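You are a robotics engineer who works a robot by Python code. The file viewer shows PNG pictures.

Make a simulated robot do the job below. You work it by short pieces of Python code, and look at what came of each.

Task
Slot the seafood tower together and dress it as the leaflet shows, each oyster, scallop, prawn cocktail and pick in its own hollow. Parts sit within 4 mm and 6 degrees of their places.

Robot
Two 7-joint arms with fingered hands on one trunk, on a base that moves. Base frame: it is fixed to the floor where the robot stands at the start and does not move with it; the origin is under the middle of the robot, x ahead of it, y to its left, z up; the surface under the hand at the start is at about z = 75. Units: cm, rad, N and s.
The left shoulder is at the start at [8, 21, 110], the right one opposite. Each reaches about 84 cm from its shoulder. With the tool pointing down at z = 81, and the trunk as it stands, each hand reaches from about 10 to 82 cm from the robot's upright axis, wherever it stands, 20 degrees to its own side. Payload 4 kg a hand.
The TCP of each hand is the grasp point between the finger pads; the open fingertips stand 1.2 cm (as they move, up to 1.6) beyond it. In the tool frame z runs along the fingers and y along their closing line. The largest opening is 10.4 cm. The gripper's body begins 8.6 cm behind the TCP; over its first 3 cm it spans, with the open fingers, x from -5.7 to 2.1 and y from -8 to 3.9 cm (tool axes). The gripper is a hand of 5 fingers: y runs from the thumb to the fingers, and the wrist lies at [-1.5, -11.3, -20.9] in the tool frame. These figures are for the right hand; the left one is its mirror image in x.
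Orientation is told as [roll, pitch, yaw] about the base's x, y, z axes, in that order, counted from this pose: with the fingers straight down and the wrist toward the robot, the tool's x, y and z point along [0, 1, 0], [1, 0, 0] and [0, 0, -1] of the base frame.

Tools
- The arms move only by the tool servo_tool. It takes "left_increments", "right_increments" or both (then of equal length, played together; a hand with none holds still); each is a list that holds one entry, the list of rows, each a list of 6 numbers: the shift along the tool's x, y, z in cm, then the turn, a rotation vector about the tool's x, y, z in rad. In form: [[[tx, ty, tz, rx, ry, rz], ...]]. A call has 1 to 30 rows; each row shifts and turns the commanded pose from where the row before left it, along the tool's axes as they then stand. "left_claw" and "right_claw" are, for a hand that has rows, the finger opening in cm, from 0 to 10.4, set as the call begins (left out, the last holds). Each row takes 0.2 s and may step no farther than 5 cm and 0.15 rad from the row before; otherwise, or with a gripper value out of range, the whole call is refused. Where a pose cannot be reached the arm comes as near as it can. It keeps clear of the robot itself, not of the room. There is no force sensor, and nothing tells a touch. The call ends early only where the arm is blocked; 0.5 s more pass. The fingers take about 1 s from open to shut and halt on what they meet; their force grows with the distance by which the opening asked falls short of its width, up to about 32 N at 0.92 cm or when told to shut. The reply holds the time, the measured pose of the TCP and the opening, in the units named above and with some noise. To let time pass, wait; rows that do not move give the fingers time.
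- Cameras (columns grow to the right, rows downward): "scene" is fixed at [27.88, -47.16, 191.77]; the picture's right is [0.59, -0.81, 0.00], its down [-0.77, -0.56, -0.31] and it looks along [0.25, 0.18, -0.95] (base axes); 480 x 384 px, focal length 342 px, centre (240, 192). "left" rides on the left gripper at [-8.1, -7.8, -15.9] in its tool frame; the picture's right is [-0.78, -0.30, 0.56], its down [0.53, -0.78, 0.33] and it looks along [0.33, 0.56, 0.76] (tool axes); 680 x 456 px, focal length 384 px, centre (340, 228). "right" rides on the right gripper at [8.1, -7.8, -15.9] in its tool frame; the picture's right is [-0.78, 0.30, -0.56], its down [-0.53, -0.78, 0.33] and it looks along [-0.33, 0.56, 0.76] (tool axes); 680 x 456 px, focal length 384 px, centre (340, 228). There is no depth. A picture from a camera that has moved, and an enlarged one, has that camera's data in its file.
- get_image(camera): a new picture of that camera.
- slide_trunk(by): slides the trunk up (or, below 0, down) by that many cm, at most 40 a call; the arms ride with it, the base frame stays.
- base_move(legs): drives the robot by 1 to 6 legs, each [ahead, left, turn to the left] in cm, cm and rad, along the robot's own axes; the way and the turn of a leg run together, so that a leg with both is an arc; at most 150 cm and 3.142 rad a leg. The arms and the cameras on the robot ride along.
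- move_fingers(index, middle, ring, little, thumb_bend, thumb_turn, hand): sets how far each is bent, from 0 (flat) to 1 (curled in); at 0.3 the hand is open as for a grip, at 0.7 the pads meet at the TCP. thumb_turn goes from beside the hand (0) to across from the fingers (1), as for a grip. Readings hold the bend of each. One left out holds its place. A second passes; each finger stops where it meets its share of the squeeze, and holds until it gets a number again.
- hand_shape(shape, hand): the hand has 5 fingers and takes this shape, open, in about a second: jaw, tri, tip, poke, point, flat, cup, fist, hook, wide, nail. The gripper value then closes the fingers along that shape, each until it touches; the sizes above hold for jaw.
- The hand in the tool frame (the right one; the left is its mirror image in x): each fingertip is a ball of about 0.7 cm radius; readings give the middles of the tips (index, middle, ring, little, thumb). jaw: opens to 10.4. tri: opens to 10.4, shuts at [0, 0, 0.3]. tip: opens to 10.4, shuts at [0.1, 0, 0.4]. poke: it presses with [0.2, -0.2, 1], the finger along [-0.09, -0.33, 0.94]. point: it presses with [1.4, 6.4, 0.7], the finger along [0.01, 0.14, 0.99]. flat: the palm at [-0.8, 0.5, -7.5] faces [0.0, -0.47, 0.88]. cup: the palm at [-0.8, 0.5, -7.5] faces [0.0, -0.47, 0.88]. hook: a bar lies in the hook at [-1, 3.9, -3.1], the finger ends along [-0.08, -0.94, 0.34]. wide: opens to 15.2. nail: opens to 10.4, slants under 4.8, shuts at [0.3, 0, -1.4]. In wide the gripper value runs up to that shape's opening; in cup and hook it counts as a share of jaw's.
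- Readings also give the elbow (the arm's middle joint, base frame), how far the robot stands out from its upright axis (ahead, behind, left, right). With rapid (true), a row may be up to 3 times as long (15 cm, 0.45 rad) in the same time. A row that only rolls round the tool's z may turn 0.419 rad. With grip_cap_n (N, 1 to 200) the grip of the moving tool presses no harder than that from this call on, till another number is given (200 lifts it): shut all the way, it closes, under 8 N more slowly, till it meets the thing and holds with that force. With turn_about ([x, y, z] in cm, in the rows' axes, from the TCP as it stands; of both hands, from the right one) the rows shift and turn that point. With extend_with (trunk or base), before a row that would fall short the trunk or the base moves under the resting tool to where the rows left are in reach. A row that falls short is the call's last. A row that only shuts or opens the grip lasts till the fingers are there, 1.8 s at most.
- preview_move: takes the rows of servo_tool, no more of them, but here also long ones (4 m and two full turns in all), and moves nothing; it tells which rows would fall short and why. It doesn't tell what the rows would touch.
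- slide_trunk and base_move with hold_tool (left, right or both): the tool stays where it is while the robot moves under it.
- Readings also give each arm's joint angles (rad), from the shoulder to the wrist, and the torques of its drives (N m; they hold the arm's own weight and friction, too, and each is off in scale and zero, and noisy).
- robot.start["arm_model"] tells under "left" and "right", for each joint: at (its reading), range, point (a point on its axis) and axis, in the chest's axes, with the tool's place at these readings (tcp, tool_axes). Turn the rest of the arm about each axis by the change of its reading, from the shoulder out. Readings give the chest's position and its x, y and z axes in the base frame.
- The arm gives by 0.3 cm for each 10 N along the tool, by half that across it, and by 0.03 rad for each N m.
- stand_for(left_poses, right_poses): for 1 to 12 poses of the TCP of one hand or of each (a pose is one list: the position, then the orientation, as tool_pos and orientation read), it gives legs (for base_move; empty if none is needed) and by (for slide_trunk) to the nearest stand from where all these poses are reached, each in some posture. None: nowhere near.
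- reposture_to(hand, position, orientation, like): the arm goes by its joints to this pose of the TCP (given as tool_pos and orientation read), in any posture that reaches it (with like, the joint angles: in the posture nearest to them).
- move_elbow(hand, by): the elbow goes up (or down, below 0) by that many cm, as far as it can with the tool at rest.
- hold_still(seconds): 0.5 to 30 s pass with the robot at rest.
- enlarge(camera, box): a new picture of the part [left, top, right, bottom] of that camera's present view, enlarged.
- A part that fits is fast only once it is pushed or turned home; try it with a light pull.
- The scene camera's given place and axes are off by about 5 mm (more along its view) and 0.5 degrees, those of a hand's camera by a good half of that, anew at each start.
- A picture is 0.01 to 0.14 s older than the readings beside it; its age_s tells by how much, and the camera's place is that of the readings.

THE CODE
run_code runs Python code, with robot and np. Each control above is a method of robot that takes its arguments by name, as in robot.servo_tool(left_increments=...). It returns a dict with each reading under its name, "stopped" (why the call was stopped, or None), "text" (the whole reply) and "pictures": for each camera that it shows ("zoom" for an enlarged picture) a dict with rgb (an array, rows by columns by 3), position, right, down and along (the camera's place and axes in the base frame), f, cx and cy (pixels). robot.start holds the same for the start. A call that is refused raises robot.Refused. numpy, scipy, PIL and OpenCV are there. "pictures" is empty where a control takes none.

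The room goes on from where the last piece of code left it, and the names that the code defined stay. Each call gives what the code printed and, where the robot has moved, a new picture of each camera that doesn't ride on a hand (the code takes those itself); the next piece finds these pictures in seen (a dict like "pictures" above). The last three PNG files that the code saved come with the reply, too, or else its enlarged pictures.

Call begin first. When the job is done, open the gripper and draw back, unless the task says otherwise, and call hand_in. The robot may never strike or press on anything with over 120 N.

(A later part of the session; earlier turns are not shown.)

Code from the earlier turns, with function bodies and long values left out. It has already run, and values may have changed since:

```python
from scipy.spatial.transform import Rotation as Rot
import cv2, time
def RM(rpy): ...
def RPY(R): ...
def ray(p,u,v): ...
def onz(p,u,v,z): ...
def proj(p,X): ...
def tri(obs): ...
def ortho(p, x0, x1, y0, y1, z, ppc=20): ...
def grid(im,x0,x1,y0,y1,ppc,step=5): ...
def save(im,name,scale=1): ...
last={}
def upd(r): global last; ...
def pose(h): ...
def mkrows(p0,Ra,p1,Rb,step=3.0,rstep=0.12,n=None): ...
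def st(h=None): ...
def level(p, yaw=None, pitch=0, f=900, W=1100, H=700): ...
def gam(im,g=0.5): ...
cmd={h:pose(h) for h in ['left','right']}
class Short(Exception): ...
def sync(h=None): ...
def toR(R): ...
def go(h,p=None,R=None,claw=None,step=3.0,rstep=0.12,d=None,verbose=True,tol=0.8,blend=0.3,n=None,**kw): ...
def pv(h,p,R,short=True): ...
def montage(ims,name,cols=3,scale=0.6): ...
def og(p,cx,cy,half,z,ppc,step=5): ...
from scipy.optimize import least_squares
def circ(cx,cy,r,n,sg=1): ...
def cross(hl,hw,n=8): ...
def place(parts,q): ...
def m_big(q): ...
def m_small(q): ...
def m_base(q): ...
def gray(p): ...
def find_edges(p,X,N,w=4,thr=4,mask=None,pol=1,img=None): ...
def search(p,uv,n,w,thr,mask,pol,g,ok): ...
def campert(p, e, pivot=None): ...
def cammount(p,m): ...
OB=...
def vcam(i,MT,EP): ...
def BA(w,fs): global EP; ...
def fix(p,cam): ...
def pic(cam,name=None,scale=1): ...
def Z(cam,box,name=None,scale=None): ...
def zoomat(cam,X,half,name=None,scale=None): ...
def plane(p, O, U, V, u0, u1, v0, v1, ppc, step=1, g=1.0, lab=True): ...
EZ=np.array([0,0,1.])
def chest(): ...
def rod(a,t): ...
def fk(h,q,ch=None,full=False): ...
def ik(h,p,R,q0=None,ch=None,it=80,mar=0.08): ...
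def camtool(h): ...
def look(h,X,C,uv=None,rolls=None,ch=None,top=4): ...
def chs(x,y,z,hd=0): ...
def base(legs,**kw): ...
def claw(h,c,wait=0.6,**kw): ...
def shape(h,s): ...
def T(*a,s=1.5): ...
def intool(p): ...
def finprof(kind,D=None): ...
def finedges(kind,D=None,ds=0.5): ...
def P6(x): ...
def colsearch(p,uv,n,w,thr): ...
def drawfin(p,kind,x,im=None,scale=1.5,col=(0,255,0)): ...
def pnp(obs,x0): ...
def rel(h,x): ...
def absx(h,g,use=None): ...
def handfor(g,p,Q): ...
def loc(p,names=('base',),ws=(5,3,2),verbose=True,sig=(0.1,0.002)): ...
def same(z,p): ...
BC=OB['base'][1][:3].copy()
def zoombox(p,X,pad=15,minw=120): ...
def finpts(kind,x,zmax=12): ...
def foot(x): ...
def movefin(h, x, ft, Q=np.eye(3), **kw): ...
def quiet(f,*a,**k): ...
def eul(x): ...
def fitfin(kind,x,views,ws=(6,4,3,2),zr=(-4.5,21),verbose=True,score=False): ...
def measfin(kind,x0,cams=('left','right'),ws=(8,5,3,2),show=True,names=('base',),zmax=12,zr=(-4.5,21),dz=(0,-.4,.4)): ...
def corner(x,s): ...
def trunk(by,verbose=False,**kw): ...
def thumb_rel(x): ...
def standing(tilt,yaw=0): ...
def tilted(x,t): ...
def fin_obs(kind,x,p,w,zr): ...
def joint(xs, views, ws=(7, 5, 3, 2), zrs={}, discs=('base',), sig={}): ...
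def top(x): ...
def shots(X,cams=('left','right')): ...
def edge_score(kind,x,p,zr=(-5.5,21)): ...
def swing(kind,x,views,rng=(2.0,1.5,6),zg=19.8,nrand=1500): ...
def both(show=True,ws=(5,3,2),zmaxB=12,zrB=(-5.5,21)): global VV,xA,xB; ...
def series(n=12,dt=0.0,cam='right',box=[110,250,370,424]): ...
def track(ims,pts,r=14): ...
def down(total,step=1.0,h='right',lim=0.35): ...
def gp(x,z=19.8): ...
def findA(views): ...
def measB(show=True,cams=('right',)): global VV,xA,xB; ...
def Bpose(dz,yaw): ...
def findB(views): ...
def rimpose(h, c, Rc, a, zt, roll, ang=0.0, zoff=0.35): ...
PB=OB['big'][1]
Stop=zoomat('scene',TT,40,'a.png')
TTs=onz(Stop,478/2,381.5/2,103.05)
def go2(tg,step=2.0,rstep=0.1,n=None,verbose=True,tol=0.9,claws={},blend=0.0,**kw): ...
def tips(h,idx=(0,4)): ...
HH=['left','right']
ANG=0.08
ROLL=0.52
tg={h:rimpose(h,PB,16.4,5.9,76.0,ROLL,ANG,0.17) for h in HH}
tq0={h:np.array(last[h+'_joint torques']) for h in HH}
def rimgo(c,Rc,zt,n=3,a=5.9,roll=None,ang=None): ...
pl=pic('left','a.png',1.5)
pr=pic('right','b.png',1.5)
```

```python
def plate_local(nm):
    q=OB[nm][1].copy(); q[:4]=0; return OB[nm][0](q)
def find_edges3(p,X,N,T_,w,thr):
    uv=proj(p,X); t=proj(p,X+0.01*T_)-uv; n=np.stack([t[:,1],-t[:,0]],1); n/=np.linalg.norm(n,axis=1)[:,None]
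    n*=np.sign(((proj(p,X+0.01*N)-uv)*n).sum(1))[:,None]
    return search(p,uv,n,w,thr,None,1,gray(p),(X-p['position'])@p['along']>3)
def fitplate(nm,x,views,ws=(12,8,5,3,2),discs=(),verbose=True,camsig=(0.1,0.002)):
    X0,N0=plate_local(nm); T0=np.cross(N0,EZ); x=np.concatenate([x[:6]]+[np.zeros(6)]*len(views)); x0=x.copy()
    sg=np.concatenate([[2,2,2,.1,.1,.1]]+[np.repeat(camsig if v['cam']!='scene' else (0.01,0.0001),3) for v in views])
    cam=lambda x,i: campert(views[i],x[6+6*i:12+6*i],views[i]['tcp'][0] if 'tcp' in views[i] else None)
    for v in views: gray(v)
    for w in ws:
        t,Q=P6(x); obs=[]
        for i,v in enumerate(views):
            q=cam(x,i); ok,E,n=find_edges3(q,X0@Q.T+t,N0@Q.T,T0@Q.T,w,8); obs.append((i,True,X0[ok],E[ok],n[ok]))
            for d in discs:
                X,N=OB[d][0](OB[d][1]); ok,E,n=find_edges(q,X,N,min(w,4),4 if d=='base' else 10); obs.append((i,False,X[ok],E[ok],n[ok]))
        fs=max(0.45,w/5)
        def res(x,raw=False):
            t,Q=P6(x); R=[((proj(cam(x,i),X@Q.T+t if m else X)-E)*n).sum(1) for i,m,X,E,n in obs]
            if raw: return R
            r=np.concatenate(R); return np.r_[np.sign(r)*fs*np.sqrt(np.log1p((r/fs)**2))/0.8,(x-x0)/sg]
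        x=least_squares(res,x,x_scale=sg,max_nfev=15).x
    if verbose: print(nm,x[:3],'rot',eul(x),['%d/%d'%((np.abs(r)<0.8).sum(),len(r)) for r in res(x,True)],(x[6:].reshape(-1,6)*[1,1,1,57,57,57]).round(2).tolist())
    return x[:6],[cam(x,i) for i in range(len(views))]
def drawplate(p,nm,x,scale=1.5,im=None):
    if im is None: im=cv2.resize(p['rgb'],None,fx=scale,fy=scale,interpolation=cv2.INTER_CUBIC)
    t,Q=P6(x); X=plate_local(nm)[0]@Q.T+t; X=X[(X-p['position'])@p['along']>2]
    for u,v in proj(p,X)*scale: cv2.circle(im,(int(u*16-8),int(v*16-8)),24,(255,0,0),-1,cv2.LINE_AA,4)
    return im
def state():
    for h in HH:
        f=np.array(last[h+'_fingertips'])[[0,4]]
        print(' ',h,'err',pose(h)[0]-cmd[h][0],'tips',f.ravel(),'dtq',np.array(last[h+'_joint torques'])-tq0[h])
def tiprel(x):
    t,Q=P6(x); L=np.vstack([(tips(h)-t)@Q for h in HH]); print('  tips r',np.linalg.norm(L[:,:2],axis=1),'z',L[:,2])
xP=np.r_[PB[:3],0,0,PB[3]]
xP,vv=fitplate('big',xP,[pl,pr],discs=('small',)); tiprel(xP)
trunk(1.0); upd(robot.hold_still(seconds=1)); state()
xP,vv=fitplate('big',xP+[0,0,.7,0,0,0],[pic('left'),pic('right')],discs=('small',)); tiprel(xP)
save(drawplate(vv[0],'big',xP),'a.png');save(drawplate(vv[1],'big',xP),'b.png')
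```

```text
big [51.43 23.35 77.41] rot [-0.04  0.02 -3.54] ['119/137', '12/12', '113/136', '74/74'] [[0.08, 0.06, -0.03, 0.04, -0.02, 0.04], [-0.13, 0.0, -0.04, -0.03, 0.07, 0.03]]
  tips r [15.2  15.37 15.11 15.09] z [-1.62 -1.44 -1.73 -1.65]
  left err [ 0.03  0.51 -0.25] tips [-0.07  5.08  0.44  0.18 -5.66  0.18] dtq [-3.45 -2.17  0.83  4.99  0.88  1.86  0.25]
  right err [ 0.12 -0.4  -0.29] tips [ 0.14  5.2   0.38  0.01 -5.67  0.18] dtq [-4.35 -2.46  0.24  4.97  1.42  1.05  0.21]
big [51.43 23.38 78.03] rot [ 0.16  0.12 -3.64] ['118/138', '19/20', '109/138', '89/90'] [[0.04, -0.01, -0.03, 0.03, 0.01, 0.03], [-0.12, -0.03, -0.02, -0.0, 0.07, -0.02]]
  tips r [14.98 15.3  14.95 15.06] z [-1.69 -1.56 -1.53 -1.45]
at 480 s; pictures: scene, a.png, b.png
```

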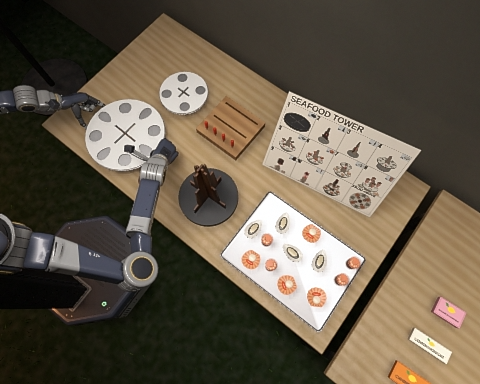

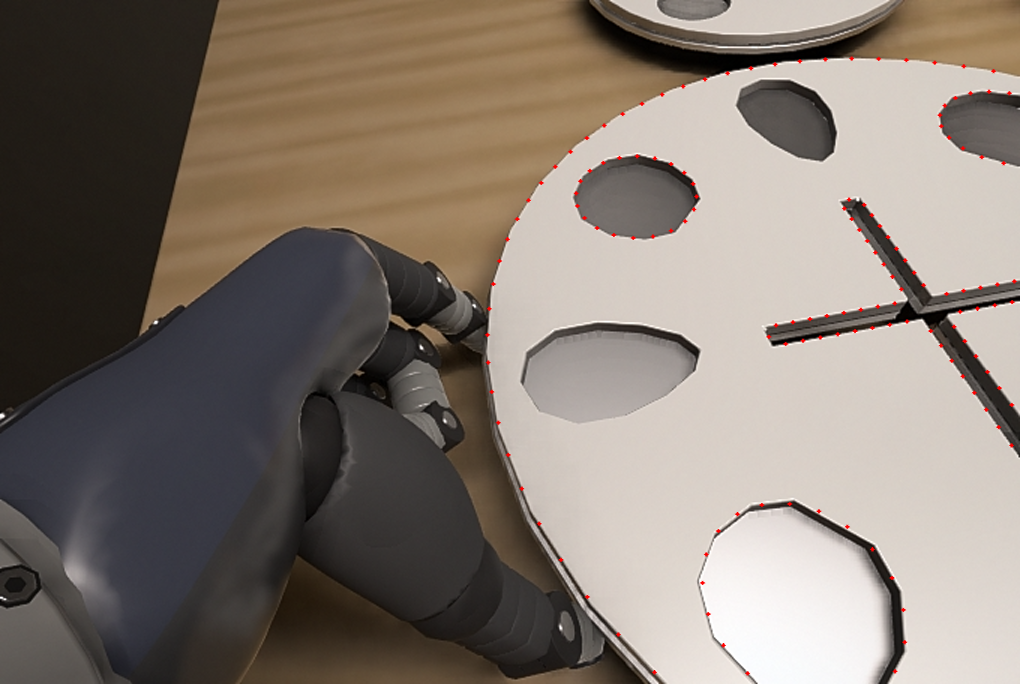

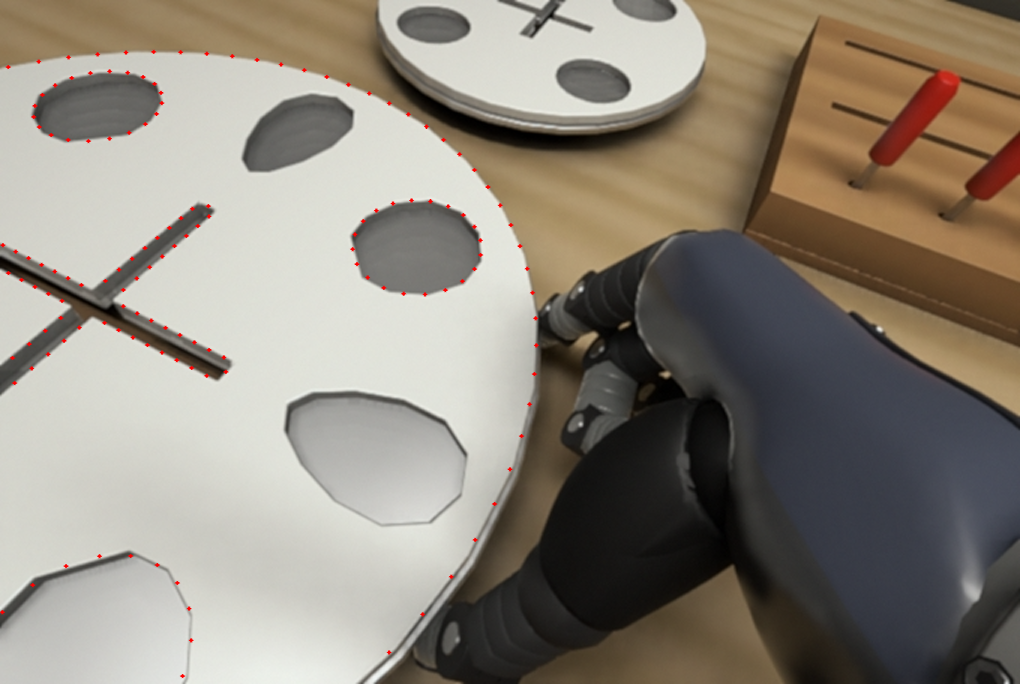

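```python
def meas(nm,x,discs=(),show=False,ws=(12,8,5,3,2)):
    x,vv=fitplate(nm,x,[pic('left'),pic('right')],discs=discs,ws=ws); tiprel(x)
    if show: save(drawplate(vv[0],nm,x),'a.png');save(drawplate(vv[1],nm,x),'b.png')
    return x
def moveplate(x,tgt,Q=None,n=None,step=0.5,**kw):
    t,R=P6(x); Q=R if Q is None else Q; dR=Q@R.T
    tg={h:(np.array(tgt)+dR@(cmd[h][0]-t),dR@cmd[h][1]) for h in HH}
    go2(tg,n=n,step=step,rstep=0.02,verbose=False,tol=1.3,**kw); return np.r_[tgt,Rot.from_matrix(Q).as_rotvec()]
upd(robot.hold_still(seconds=12)); state(); xP=meas('big',xP,('small',))
xP=moveplate(xP,xP[:3],np.eye(3),n=8); upd(robot.hold_still(seconds=1)); state(); xP=meas('big',xP,('small',),show=True)
```

```text
left err [ 0.04  0.49 -0.25] tips [-0.12  5.33  0.41  0.18 -5.66  0.18] dtq [-3.45 -1.46  0.87  4.63  1.05  1.85  0.22]
  right err [ 0.11 -0.39 -0.3 ] tips [ 0.03  5.27  0.51 -0.11 -5.63  0.13] dtq [-4.04 -2.95  0.33  4.97  1.32  1.07  0.21]
big [51.45 23.38 78.04] rot [ 0.24  0.01 -3.9 ] ['120/138', '19/20', '108/137', '88/88'] [[0.03, 0.01, -0.02, 0.02, 0.01, 0.03], [-0.12, -0.03, -0.02, -0.01, 0.06, -0.01]]
  tips r [15.   15.29 14.97 15.19] z [-1.66 -1.58 -1.72 -1.43]
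  left err [ 0.07  0.45 -0.08] tips [ 0.03  4.93  0.49  0.09 -5.64  0.08] dtq [-3.12 -3.43 -0.2   5.08  0.76  1.79  0.29]
  right err [ 0.08 -0.42 -0.36] tips [ 0.01  5.94  0.18 -0.22 -5.59 -0.02] dtq [-3.77 -1.43  0.91  4.26  1.52  0.73  0.44]
big [51.36 23.23 77.84] rot [ 0.47  1.84 -0.08] ['118/138', '18/18', '119/139', '110/110'] [[0.16, -0.14, 0.07, 0.06, -0.02, -0.03], [-0.11, -0.03, -0.0, -0.06, -0.0, 0.0]]
  tips r [15.09 15.23 15.32 15.24] z [-1.48 -1.4  -0.96 -1.19]
at 499 s; pictures: scene, a.png, b.png
```

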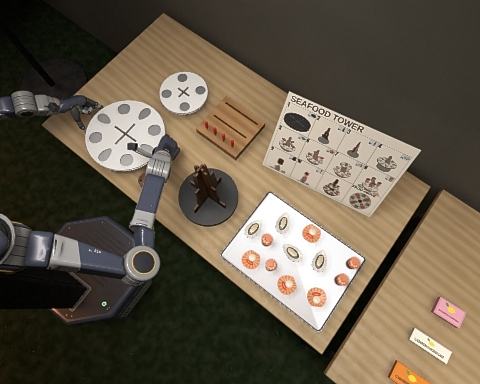

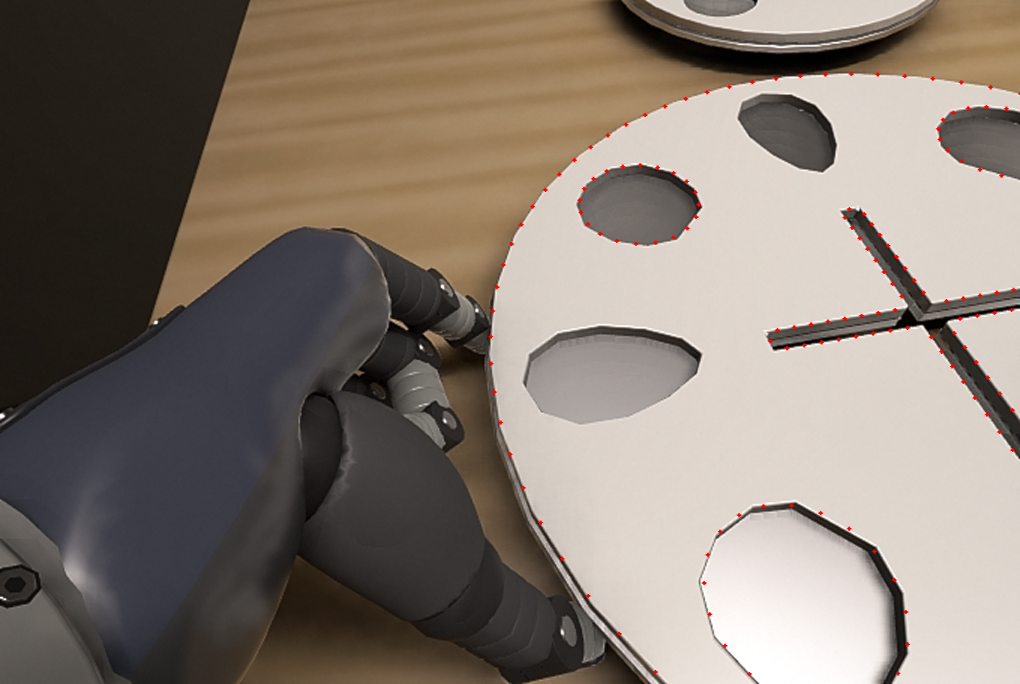

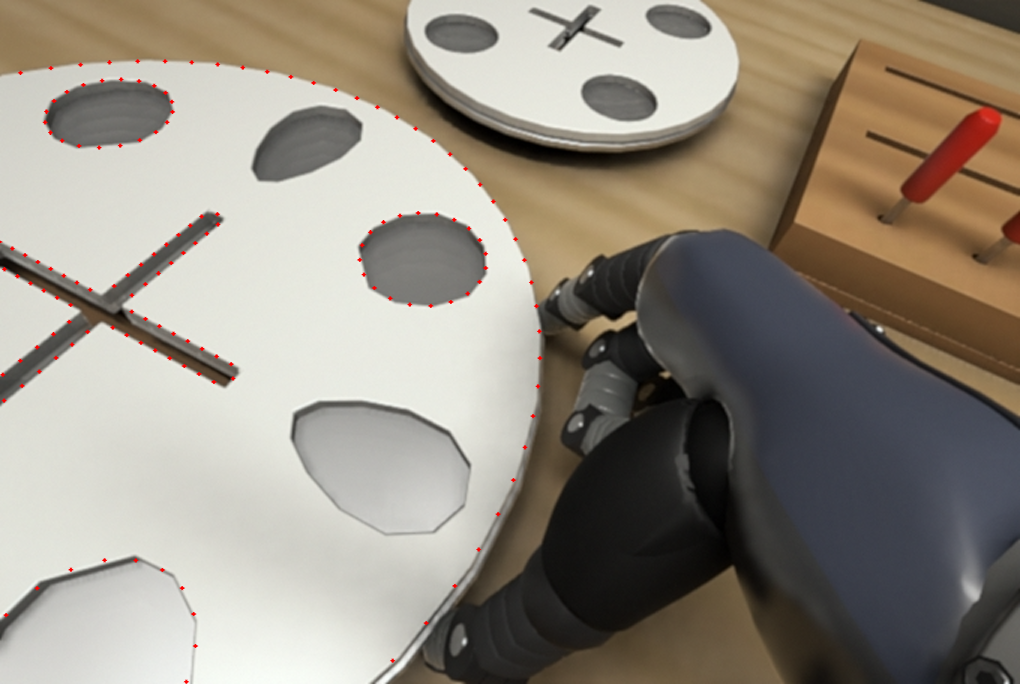

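```python
trunk(-0.5); trunk(-0.4)
ANG=0.146
c=xP[:3].copy()
rimgo(c,15.6,75.95); rimgo(c,16.4,76.3)
xP=meas('big',np.r_[c[:2],77.4,0,0,0],('small',))
ANG=0.03;ROLL=0.73
tg={h:rimpose(h,xP,16.4,5.9,77.0,ROLL,ANG,0.17) for h in HH}
if all([pv(h,*tg[h]) for h in HH]): go2(tg,step=1,rstep=0.04)
st()
Z('scene',[75,90,235,218],'c.png');
```

```text
15.6 left err [-0.13 -0.01  0.  ] tips [-0.05  5.94  0.22 -0.02 -5.64  0.06] r [15.52 15.59] z [75.95 76.04] dtq [-0.61 -1.29  0.19  1.99  0.23  0.52  0.19]
15.6 right err [0.01 0.1  0.  ] tips [ 0.06  4.87  0.37  0.16 -5.57  0.16] r [15.   15.26] z [75.82 76.03] dtq [-1.37 -1.21 -0.58 -0.23  0.35 -0.18  0.07]
16.4 left err [-0.06  0.09  0.13] tips [-0.05  5.94  0.22 -0.04 -5.92  0.21] r [16.45 16.44] z [76.42 76.41] dtq [ 0.33 -0.77 -0.37  0.85 -0.12 -0.04 -0.05]
16.4 right err [-0.06  0.05 -0.2 ] tips [ 0.03  5.86  0.25 -0.03 -5.89  0.18] r [16.25 16.37] z [76.04 76.09] dtq [ 0.    0.53 -0.1  -0.15  0.1  -0.05 -0.01]
big [51.17 23.29 77.37] rot [-0.03 -0.06 -0.71] ['112/131', '11/11', '109/130', '82/82'] [[0.11, -0.03, 0.08, 0.03, -0.07, 0.05], [0.02, -0.08, 0.12, -0.03, 0.04, -0.08]]
  tips r [16.43 16.3  16.4  16.38] z [-0.95 -0.94 -1.35 -1.29]
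left at [50.74 38.62 77.27] err [ 0.04 -0.07  0.14] rerr [ 0.18 -0.17 -0.06]
right at [51.55  7.88 77.24] err [-0.08  0.    0.11] rerr [-0.01  0.17 -0.06]
left pos [50.74, 38.62, 77.27] rpy [-0.727, -0.003, 0.029] open 9.67 q [1.103, 1.133, -2.007, 1.485, 1.571, -0.229, 0.466] elb [16.3, 69.83, 104.01]
right pos [51.55, 7.88, 77.24] rpy [0.73, 0.003, 0.029] open 10.39 q [1.171, 0.885, -1.716, 1.422, 1.489, -0.545, 0.232] elb [13.52, -20.07, 96.95]
at 511 s; pictures: scene, c.png
```

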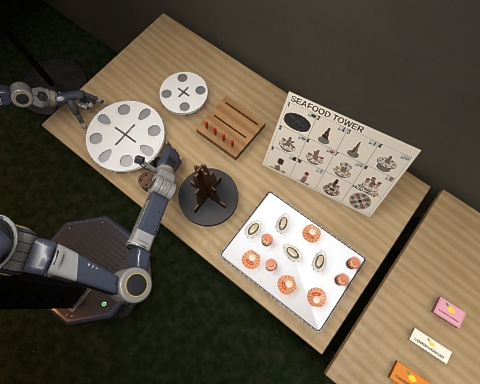

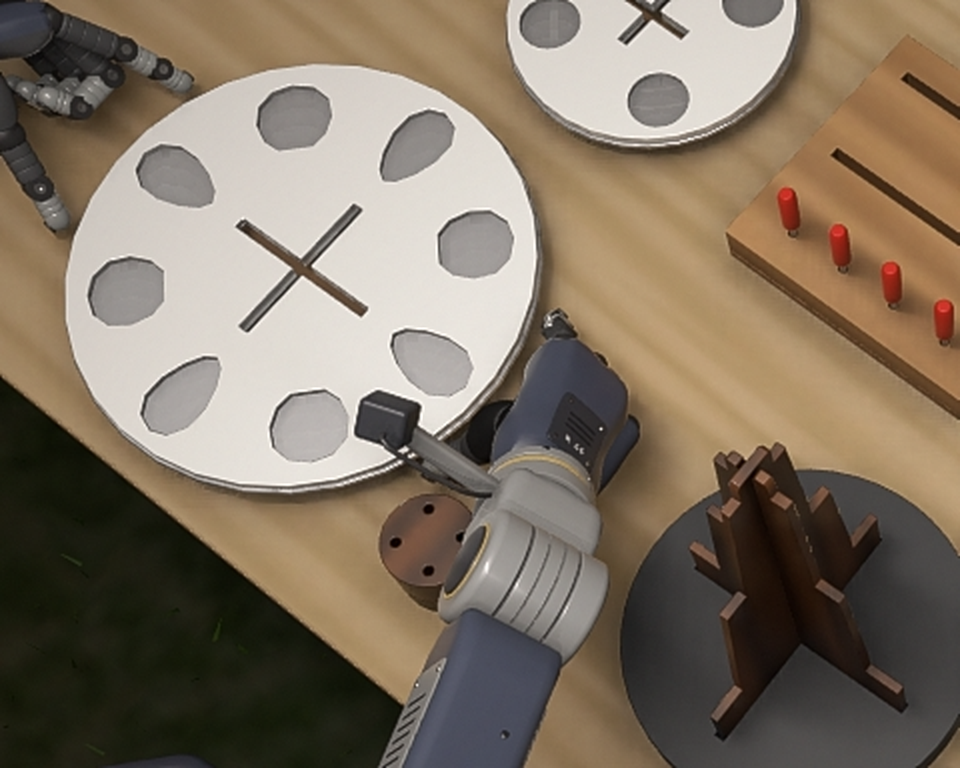

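```python
def force(h):
    t,R,pts,axs=fk(h,last[h+'_joint angles'],full=True); J=np.vstack([np.cross(axs,t-pts).T/100,axs.T])
    d=np.array(last[h+'_joint torques'])-tq0[h]; W=np.array([1,1,1,1,3,3,6.])
    return np.linalg.lstsq(J.T*W[:,None],d*W,rcond=None)[0]
def state():
    for h in HH:
        f=np.array(last[h+'_fingertips'])[[0,4]]
        print(' ',h,'err',pose(h)[0]-cmd[h][0],np.degrees(Rot.from_matrix(pose(h)[1]@cmd[h][1].T).as_rotvec()),'tips',f.ravel(),'z',tips(h)[:,2],'F',force(h))
def rimgo(c,Rc,zt,n=3,a=5.9):
    tg={h:rimpose(h,c,Rc,a,zt,ROLL,ANG,0.17) for h in HH}; go2(tg,n=n,verbose=False,tol=1.6); upd(robot.hold_still(seconds=0.5)); print(Rc); state()
c=xP[:3].copy()
rimgo(c,16.1,75.85)
tq0={h:np.array(last[h+'_joint torques']) for h in HH}
for Rc in [15.4,15.0,14.6]: rimgo(c,Rc,75.85)
xP=meas('big',xP,('small',),show=True)
```

```text
16.1
  left err [-0.06 -0.    0.19] [ 0.18 -0.17 -0.06] tips [-0.05  5.94  0.22 -0.04 -5.92  0.21] z [76.06 76.02] F [ 2.94  3.4   1.59 -0.56  0.66 -1.21]
  right err [-0.07 -0.04 -0.04] [-0.01  0.17 -0.06] tips [ 0.03  5.86  0.25 -0.03 -5.89  0.18] z [75.76 75.8 ] F [-4.22  0.06 -0.42  0.46 -0.69 -0.27]
15.4
  left err [0.07 0.05 0.11] [ 0.18 -0.17 -0.06] tips [-0.05  5.94  0.22 -0.04 -5.92  0.21] z [75.98 75.94] F [ 1.74  0.61 -2.19 -0.75 -0.07 -0.65]
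  right err [-0.14  0.05 -0.01] [-0.01  0.17 -0.06] tips [ 0.03  5.86  0.25 -0.03 -5.89  0.18] z [75.79 75.83] F [-0.45  0.25 -0.19  0.01 -0.12 -0.12]
15.0
  left err [ 0.01  0.23 -0.01] [ 0.18 -0.11 -0.11] tips [ 0.02  5.91  0.18  0.12 -6.03  0.1 ] z [75.83 75.8 ] F [ 3.26 -1.64 -0.07 -0.98  0.23 -1.21]
  right err [ 0.07 -0.09  0.02] [-0.06  0.23 -0.29] tips [-0.03  5.69  0.32 -0.06 -6.1   0.08] z [75.72 75.92] F [-2.05  2.47  0.93  0.33 -0.36 -0.04]
14.6
  left err [0.07 0.46 0.04] [ 0.36 -0.33  0.4 ] tips [ 0.01  5.25  0.36 -0.03 -6.08  0.21] z [75.78 75.85] F [ 2.99 -6.41 -0.28 -1.28  0.24 -1.53]
  right err [ 0.11 -0.51 -0.09] [-0.23  0.22 -0.69] tips [-0.13  5.85  0.3  -0.28 -5.86 -0.04] z [75.56 75.76] F [ 0.6   9.36  3.69 -0.28  0.2   0.08]
big [51.12 23.08 77.41] rot [-0.06  0.04  0.34] ['141/160', '90/90', '141/158', '88/88'] [[0.04, -0.05, 0.05, 0.05, 0.01, -0.04], [-0.16, 0.02, 0.03, 0.01, -0.02, 0.05]]
  tips r [14.95 15.15 14.99 15.07] z [-1.61 -1.55 -1.86 -1.67]
at 521 s; pictures: scene, a.png, b.png
```

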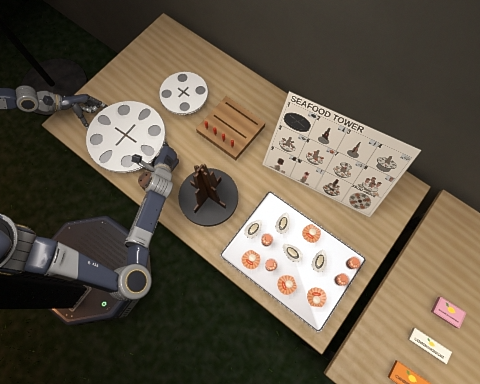

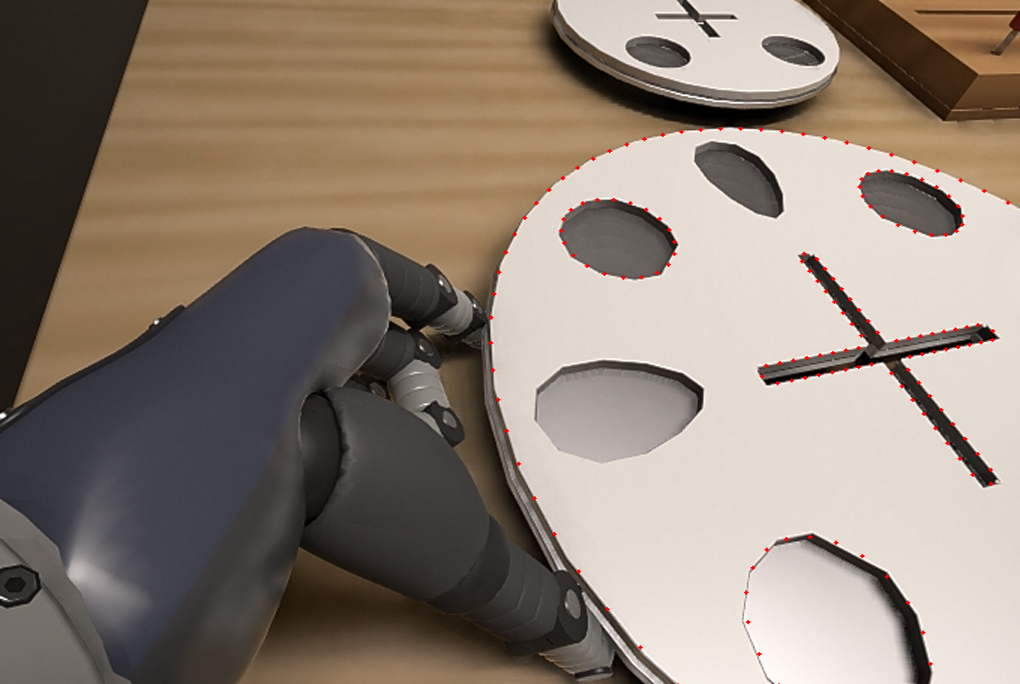

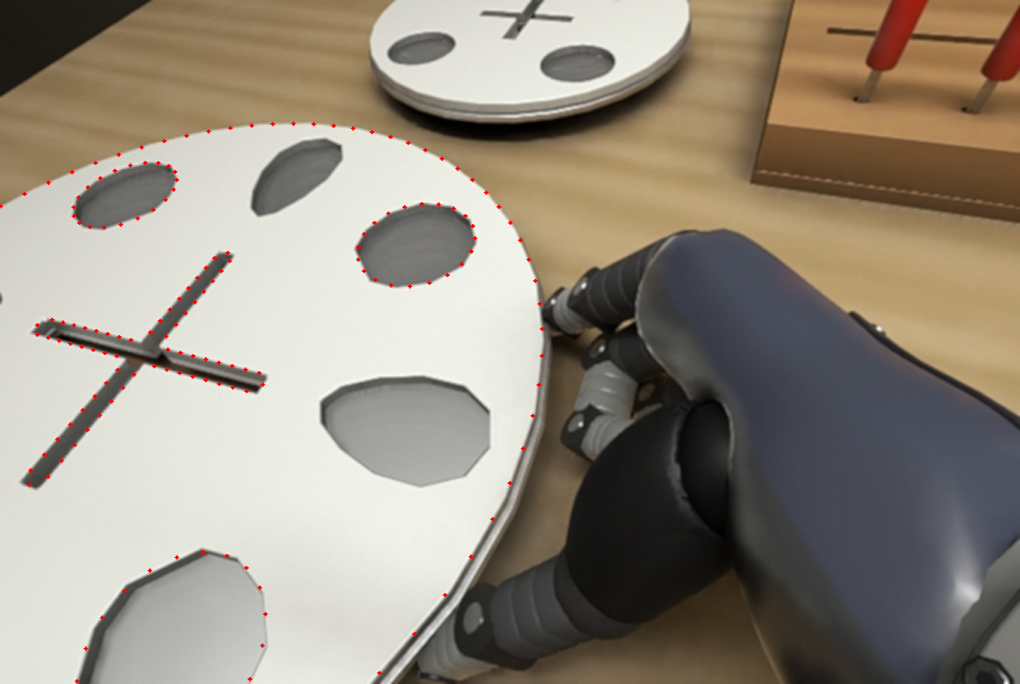

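```python
rimgo(c,14.2,75.9)
xP=meas('big',xP,('small',))
trunk(1.2); upd(robot.hold_still(seconds=0.7)); state()
xP=meas('big',xP+[0,0,.8,0,0,0],('small',))
for a in [0.04,-0.04,0.0]:
    xP=moveplate(xP,xP[:3],rod(EZ,a),n=6); upd(robot.hold_still(seconds=0.7)); state(); xP=meas('big',xP,('small',),show=True)
```

```text
14.2
  left err [ 0.23  0.71 -0.09] [ 0.41 -0.33  0.57] tips [-0.01  5.26  0.42  0.1  -6.01  0.09] z [75.66 75.77] F [  0.47 -12.53   0.73  -1.12  -0.14  -1.08]
  right err [ 0.27 -0.69  0.03] [-0.24  0.51 -0.74] tips [-0.04  6.06  0.1  -0.37 -5.84 -0.04] z [75.9 75.9] F [ 0.7  15.9   2.03 -0.41  0.06  0.02]
big [51.25 23.06 77.48] rot [ 0.16 -0.07  0.66] ['139/159', '94/94', '139/158', '88/88'] [[0.09, -0.17, 0.17, 0.0, -0.02, -0.07], [-0.07, -0.12, 0.03, -0.05, -0.02, -0.05]]
  tips r [14.76 15.08 14.91 14.86] z [-1.86 -1.74 -1.54 -1.54]
resync right [ 0.37 -0.86 -0.23]
  left err [ 0.16  0.61 -0.09] [ 0.47 -0.27  0.52] tips [-0.08  5.09  0.41 -0.07 -6.05  0.02] z [76.91 77.14] F [  0.34 -13.75   2.63  -0.42  -0.3   -0.2 ]
  right err [-0.03  0.04  0.01] [0.   0.   0.11] tips [-0.02  6.04  0.14 -0.57 -5.9   0.16] z [76.87 76.54] F [-1.   15.33  4.63 -0.   -0.22  0.13]
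big [51.16 23.02 78.68] rot [ 0.86 -0.79  0.91] ['138/158', '115/115', '142/159', '111/111'] [[0.06, 0.01, 0.08, 0.03, 0.09, -0.0], [-0.11, 0.02, 0.05, -0.04, -0.06, 0.05]]
  tips r [14.57 14.96 15.04 14.95] z [-2.04 -1.66 -1.7  -1.86]
  left err [ 0.13  0.66 -0.36] [ 0.39 -0.04  0.8 ] tips [-0.12  5.05  0.37  0.19 -5.7   0.13] z [76.41 76.52] F [ -1.34 -14.25   3.89   0.19  -0.52   0.31]
  right err [0.   0.26 0.14] [ 0.29 -0.21  0.12] tips [-0.02  6.04  0.14 -0.34 -5.82  0.09] z [77.14 77.13] F [ 0.39 13.69  4.63  0.01  0.09  0.27]
big [51.19 23.19 78.69] rot [-0.52  0.08  1.95] ['144/160', '108/108', '139/159', '110/110'] [[-0.02, 0.03, 0.02, 0.04, 0.04, -0.09], [0.04, -0.05, 0.12, 0.03, 0.0, 0.05]]
  tips r [14.46 14.84 14.98 14.74] z [-2.15 -2.05 -1.67 -1.69]
  left err [ 0.2   0.65 -0.32] [0.16 0.32 0.91] tips [-0.12  5.05  0.37  0.19 -5.7   0.13] z [76.54 76.71] F [ -0.94 -11.27   4.41  -0.71  -0.1   -1.02]
  right err [-0.06  0.15  0.06] [ 0.22 -0.14  0.74] tips [-0.02  6.    0.06 -0.37 -5.7   0.12] z [76.99 76.88] F [-1.29 15.09  4.1  -0.15 -0.49 -0.46]
big [51.15 23.18 78.76] rot [-0.01  0.52 -2.16] ['139/160', '101/101', '140/159', '103/103'] [[0.04, -0.07, 0.07, 0.08, 0.0, -0.04], [-0.06, -0.01, 0.02, -0.06, 0.0, 0.01]]
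  tips r [14.51 14.81 15.04 14.86] z [-2.17 -2.1  -1.71 -1.93]
  left err [ 0.25  0.63 -0.15] [0.26 0.27 0.59] tips [-0.15  5.05  0.46  0.09 -5.61  0.08] z [76.72 76.93] F [ 1.7  -8.46  2.45 -1.46  0.04 -1.87]
  right err [-0.12  0.12 -0.02] [ 0.33 -0.24  0.48] tips [ 0.04  6.    0.16 -0.35 -5.8   0.04] z [76.94 76.81] F [-0.84 12.38  3.77  0.29 -0.44  0.02]
big [51.11 23.14 78.69] rot [ 0.26  0.21 -0.29] ['140/159', '109/109', '139/159', '111/111'] [[0.03, -0.02, 0.07, 0.02, 0.09, -0.02], [-0.1, -0.03, 0.08, 0.0, -0.05, -0.01]]
  tips r [14.46 14.73 14.94 14.89] z [-2.02 -1.85 -1.67 -1.84]
at 542 s; pictures: scene, a.png, b.png
```

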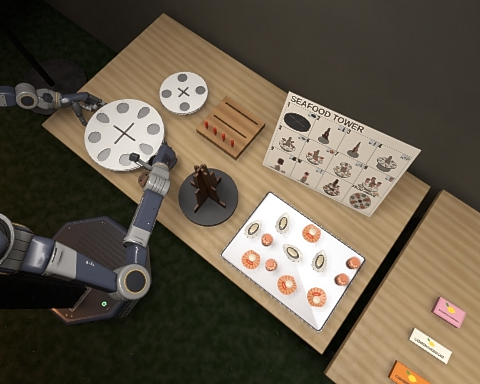

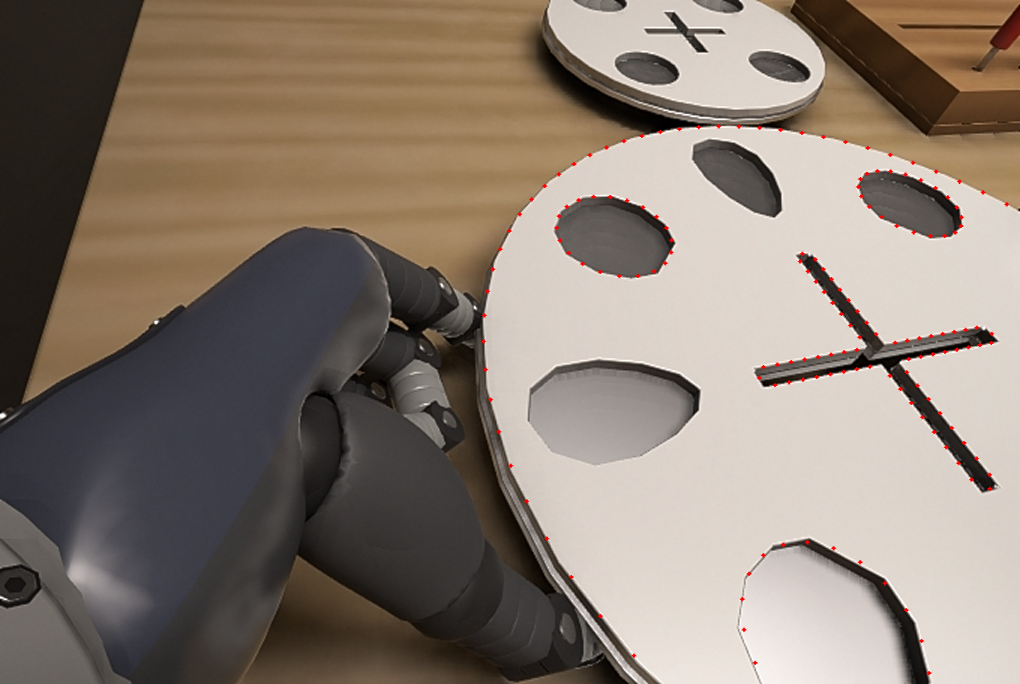

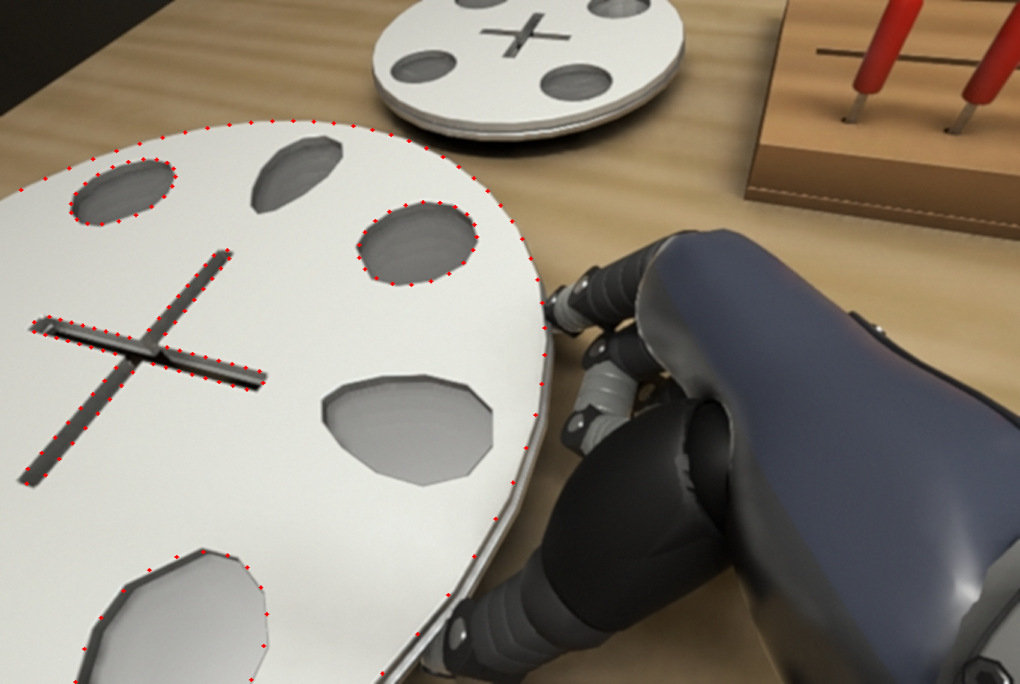

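```python
def trunk(by,**kw):
    r=upd(robot.slide_trunk(by=by,**kw))
    if r['stopped']: print('STOPPED',r['text'])
    for h in cmd:
        if kw.get('hold_tool') not in (h,'both'): cmd[h]=(cmd[h][0]+[0,0,by],cmd[h][1])
        e=pose(h)[0]-cmd[h][0]
        if np.linalg.norm(e)>1.6: sync(h); print('resync',h,e)
    return r
def squeeze(d):
    u=cmd['left'][0]-cmd['right'][0];u[2]=0;u/=np.linalg.norm(u)
    go2({'left':(cmd['left'][0]-d*u,cmd['left'][1]),'right':(cmd['right'][0]+d*u,cmd['right'][1])},n=3,verbose=False,tol=2)
def basecarry(legs,x=None):
    P0={h:pose(h) for h in HH}; b0=np.array(last['robot x, y, heading'])
    r=upd(robot.base_move(legs=legs))
    if r['stopped']: print('STOPPED',r['text'])
    upd(robot.hold_still(seconds=0.7))
    b1=np.array(last['robot x, y, heading']); dR=rod(EZ,b1[2]-b0[2])
    m0=(P0['left'][0]+P0['right'][0])/2; m1=(pose('left')[0]+pose('right')[0])/2
    for h in HH: cmd[h]=(m1+dR@(cmd[h][0]-m0),dR@cmd[h][1])
    print('base',b1,'moved',m1-m0)
    if x is not None: t,Q=P6(x); return np.r_[m1+dR@(t-m0),Rot.from_matrix(dR@Q).as_rotvec()]
cmd['right']=(cmd['right'][0]+[-0.2,0.7,0.2],cmd['right'][1])
squeeze(0.15); upd(robot.hold_still(seconds=0.5)); state()
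xP=basecarry([[0,1.0,0]],xP); state(); xP=meas('big',xP,('small',))
```

```text
left err [ 0.23  0.82 -0.12] [ 0.09 -0.02  0.99] tips [ 0.05  4.98  0.39  0.22 -5.71  0.11] z [76.69 76.82] F [  0.29 -11.62   3.77  -0.9   -0.02  -1.28]
  right err [ 0.11 -0.68 -0.24] [ 0.27 -0.24  0.36] tips [-0.01  6.13  0.07 -0.45 -5.65  0.11] z [76.95 76.67] F [ 0.24 15.22  3.87  0.06 -0.25  0.02]
base [-1.92 24.13  0.01] moved [-0.04  0.92 -0.02]
  left err [ 0.28  0.75 -0.28] [0.09 0.04 0.88] tips [-0.02  5.07  0.34  0.22 -5.71  0.11] z [76.59 76.64] F [  2.14 -12.34   2.73  -0.96   0.17  -1.47]
  right err [ 0.06 -0.6  -0.08] [ 0.27 -0.24  0.08] tips [-0.04  6.04  0.12 -0.25 -5.79  0.11] z [77.04 76.94] F [-0.1  15.77  3.57  0.07 -0.34 -0.08]
big [51.14 24.13 78.8 ] rot [ 0.   -0.03 -0.16] ['141/159', '111/112', '140/158', '116/116'] [[0.07, -0.08, -0.01, 0.04, 0.1, -0.04], [-0.12, -0.09, -0.04, -0.07, 0.04, -0.03]]
  tips r [14.54 14.72 14.98 14.73] z [-2.21 -2.15 -1.76 -1.85]
at 548 s; pictures: scene
```

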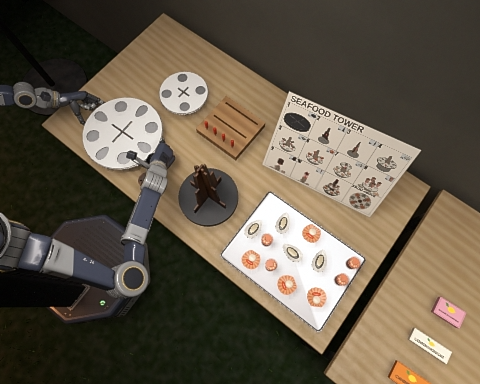

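```python
print(last['trunk travel left (down, up)'])
trunk(3); xP[2]+=3; state(); xP=meas('big',xP,('small',))
trunk(10); xP[2]+=10; upd(robot.hold_still(seconds=0.5)); state(); xP=meas('big',xP,('small',))
trunk(15.7); xP[2]+=15.7; upd(robot.hold_still(seconds=0.5)); state(); xP=meas('big',xP,('small',),show=True)
print(last['trunk travel left (down, up)']); st()
```

```text
[-54.4, 29.6]
  left err [ 0.45  0.83 -0.28] [0.09 0.04 0.88] tips [-0.02  5.07  0.34  0.22 -5.71  0.11] z [79.59 79.64] F [ -3.85 -15.47   7.2    0.92  -0.2    0.73]
  right err [ 0.06 -0.56 -0.27] [ 0.27 -0.24  0.08] tips [-0.04  6.04  0.12 -0.34 -5.71  0.12] z [79.85 79.68] F [-2.93 15.43  6.69 -0.58 -0.25 -0.62]
big [51.13 24.14 81.77] rot [ 0.04 -0.01 -0.16] ['128/152', '139/139', '137/157', '146/147'] [[0.09, -0.0, 0.11, -0.01, 0.08, 0.01], [-0.08, 0.07, 0.05, -0.03, -0.04, 0.02]]
  tips r [14.67 14.73 14.95 14.72] z [-2.19 -2.13 -1.92 -2.08]
  left err [ 0.32  0.88 -0.21] [0.09 0.04 0.88] tips [-0.02  5.07  0.34  0.22 -5.71  0.11] z [89.66 89.71] F [ -0.92 -15.02   4.6    0.32  -0.09  -0.01]
  right err [ 0.03 -0.54 -0.11] [ 0.27 -0.3   0.13] tips [-0.04  6.04  0.12 -0.34 -5.71  0.12] z [90.01 89.84] F [-0.47 15.2   4.69 -0.03 -0.23 -0.07]
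big [51.13 24.14 91.74] rot [-0.16  0.04 -0.1 ] ['131/156', '27/28', '137/158', '105/106'] [[0.02, -0.13, 0.01, 0.05, -0.01, -0.07], [-0.08, 0.02, 0.03, -0.06, -0.01, 0.01]]
  tips r [14.68 14.82 14.92 14.71] z [-2.03 -1.99 -1.76 -1.94]
  left err [ 0.4   0.85 -0.23] [0.2  0.16 0.76] tips [ 0.    5.1   0.39  0.22 -5.71  0.11] z [105.28 105.41] F [ -1.39 -13.89   3.65   0.    -0.34   0.  ]
  right err [ 0.05 -0.59 -0.05] [ 0.27 -0.24  0.19] tips [-0.01  6.18  0.09 -0.34 -5.71  0.12] z [105.81 105.6 ] F [ 0.26 15.4   5.12 -0.35  0.02 -0.17]
big [ 51.14  24.16 107.5 ] rot [-0.09  0.09 -0.12] ['139/158', '0/2', '133/158', '30/38'] [[0.01, 0.03, 0.09, 0.04, -0.02, -0.02], [-0.02, 0.08, -0.07, -0.01, 0.01, 0.1]]
  tips r [14.64 14.76 15.04 14.78] z [-2.19 -2.09 -1.71 -1.93]
[-83.1, 0.9]
left pos [51.27, 37.92, 105.6] rpy [-0.732, 0.006, 0.033] open 8.67 q [1.054, 1.082, -2.0, 1.443, 1.459, -0.215, 0.565] elb [17.49, 70.01, 132.12]
right pos [51.58, 10.56, 105.9] rpy [0.721, 0.003, 0.007] open 9.41 q [1.145, 0.867, -1.761, 1.429, 1.379, -0.476, 0.351] elb [14.26, -18.66, 126.57]
at 560 s; pictures: scene, a.png, b.png
```

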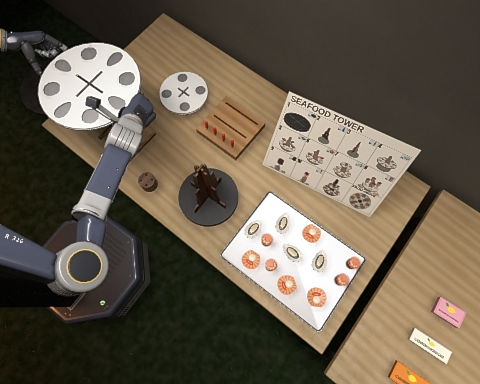

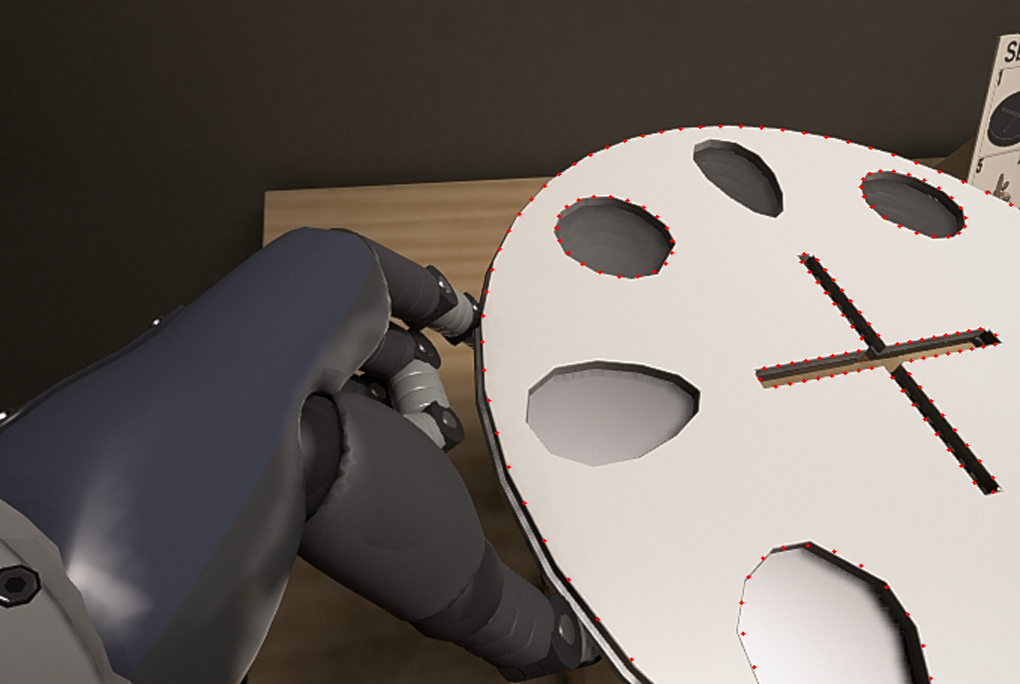

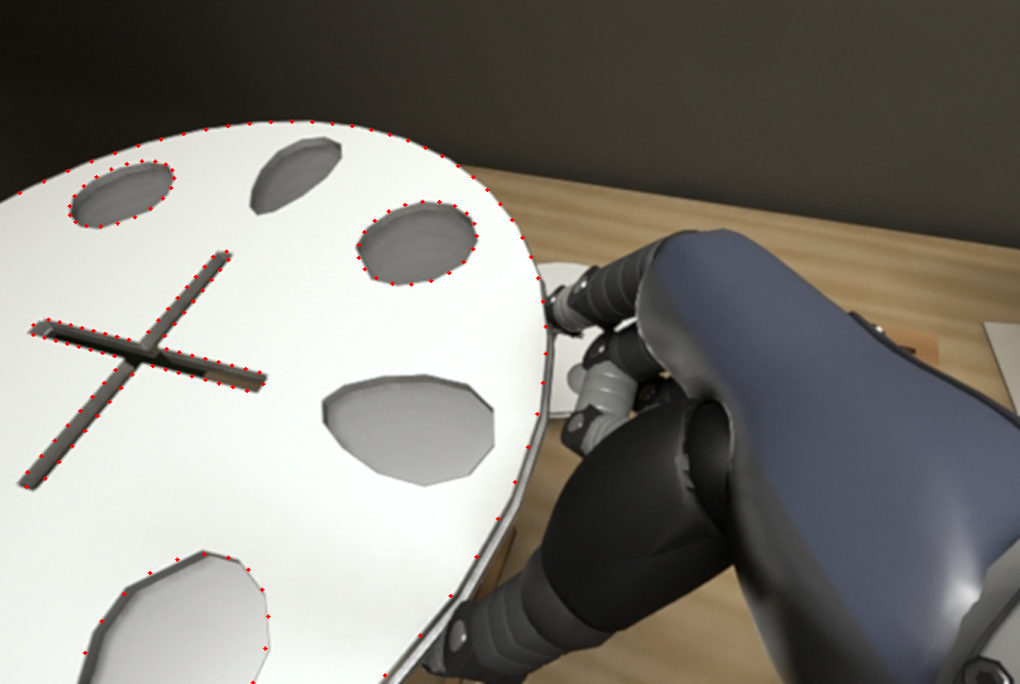

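```python
def legto(dxy):
    h=last['robot x, y, heading'][2]; d=rod(EZ,-h)@np.r_[dxy,0]; return [[float(d[0]),float(d[1]),0.0]]
xP=basecarry(legto([0,-8]),xP); state(); xP=meas('big',xP)
xP=basecarry(legto(BC[:2]-xP[:2]),xP); state(); xP=meas('big',xP,show=True)
Sz=zoomat('scene',xP[:3],70,'c.png')
```

```text
base [-1.93 16.22  0.01] moved [ 0.01 -7.85  0.06]
  left err [ 0.33  0.75 -0.19] [0.09 0.1  1.16] tips [ 0.    5.1   0.39  0.22 -5.71  0.11] z [105.38 105.5 ] F [  0.04 -13.75   4.04  -0.15  -0.02  -0.54]
  right err [ 0.12 -0.49 -0.1 ] [ 0.27 -0.24  0.3 ] tips [-0.07  5.96  0.08 -0.34 -5.71  0.12] z [105.79 105.61] F [-0.83 14.49  4.13  0.1  -0.38 -0.03]
big [ 51.2   16.44 107.45] rot [-0.09  0.11 -0.07] ['138/159', '131/158'] [[0.04, -0.06, -0.06, 0.09, -0.03, -0.01], [-0.04, 0.05, 0.06, -0.05, 0.03, 0.03]]
  tips r [14.41 14.56 15.02 14.81] z [-2.03 -1.94 -1.67 -1.87]
base [ -3.37 -16.95   0.02] moved [ -1.06 -32.56  -0.07]
  left err [ 0.34  0.9  -0.18] [0.09 0.1  0.71] tips [-0.06  5.04  0.41  0.22 -5.71  0.11] z [105.35 105.44] F [  0.65 -10.39   3.63  -1.1    0.01  -1.53]
  right err [ 0.11 -0.64 -0.11] [ 0.39 -0.24  0.19] tips [ 0.01  6.08  0.09 -0.34 -5.71  0.12] z [105.75 105.53] F [-1.51 14.53  4.58 -0.12 -0.37 -0.31]
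big [ 50.13 -16.17 107.58] rot [-0.08  0.02  0.26] ['140/158', '136/159'] [[0.08, 0.02, -0.01, 0.07, -0.03, 0.02], [-0.08, -0.02, 0.01, -0.06, 0.03, 0.03]]
  tips r [14.48 14.77 15.11 14.9 ] z [-2.21 -2.13 -1.85 -2.07]
at 583 s; pictures: scene, a.png, b.png, c.png
```

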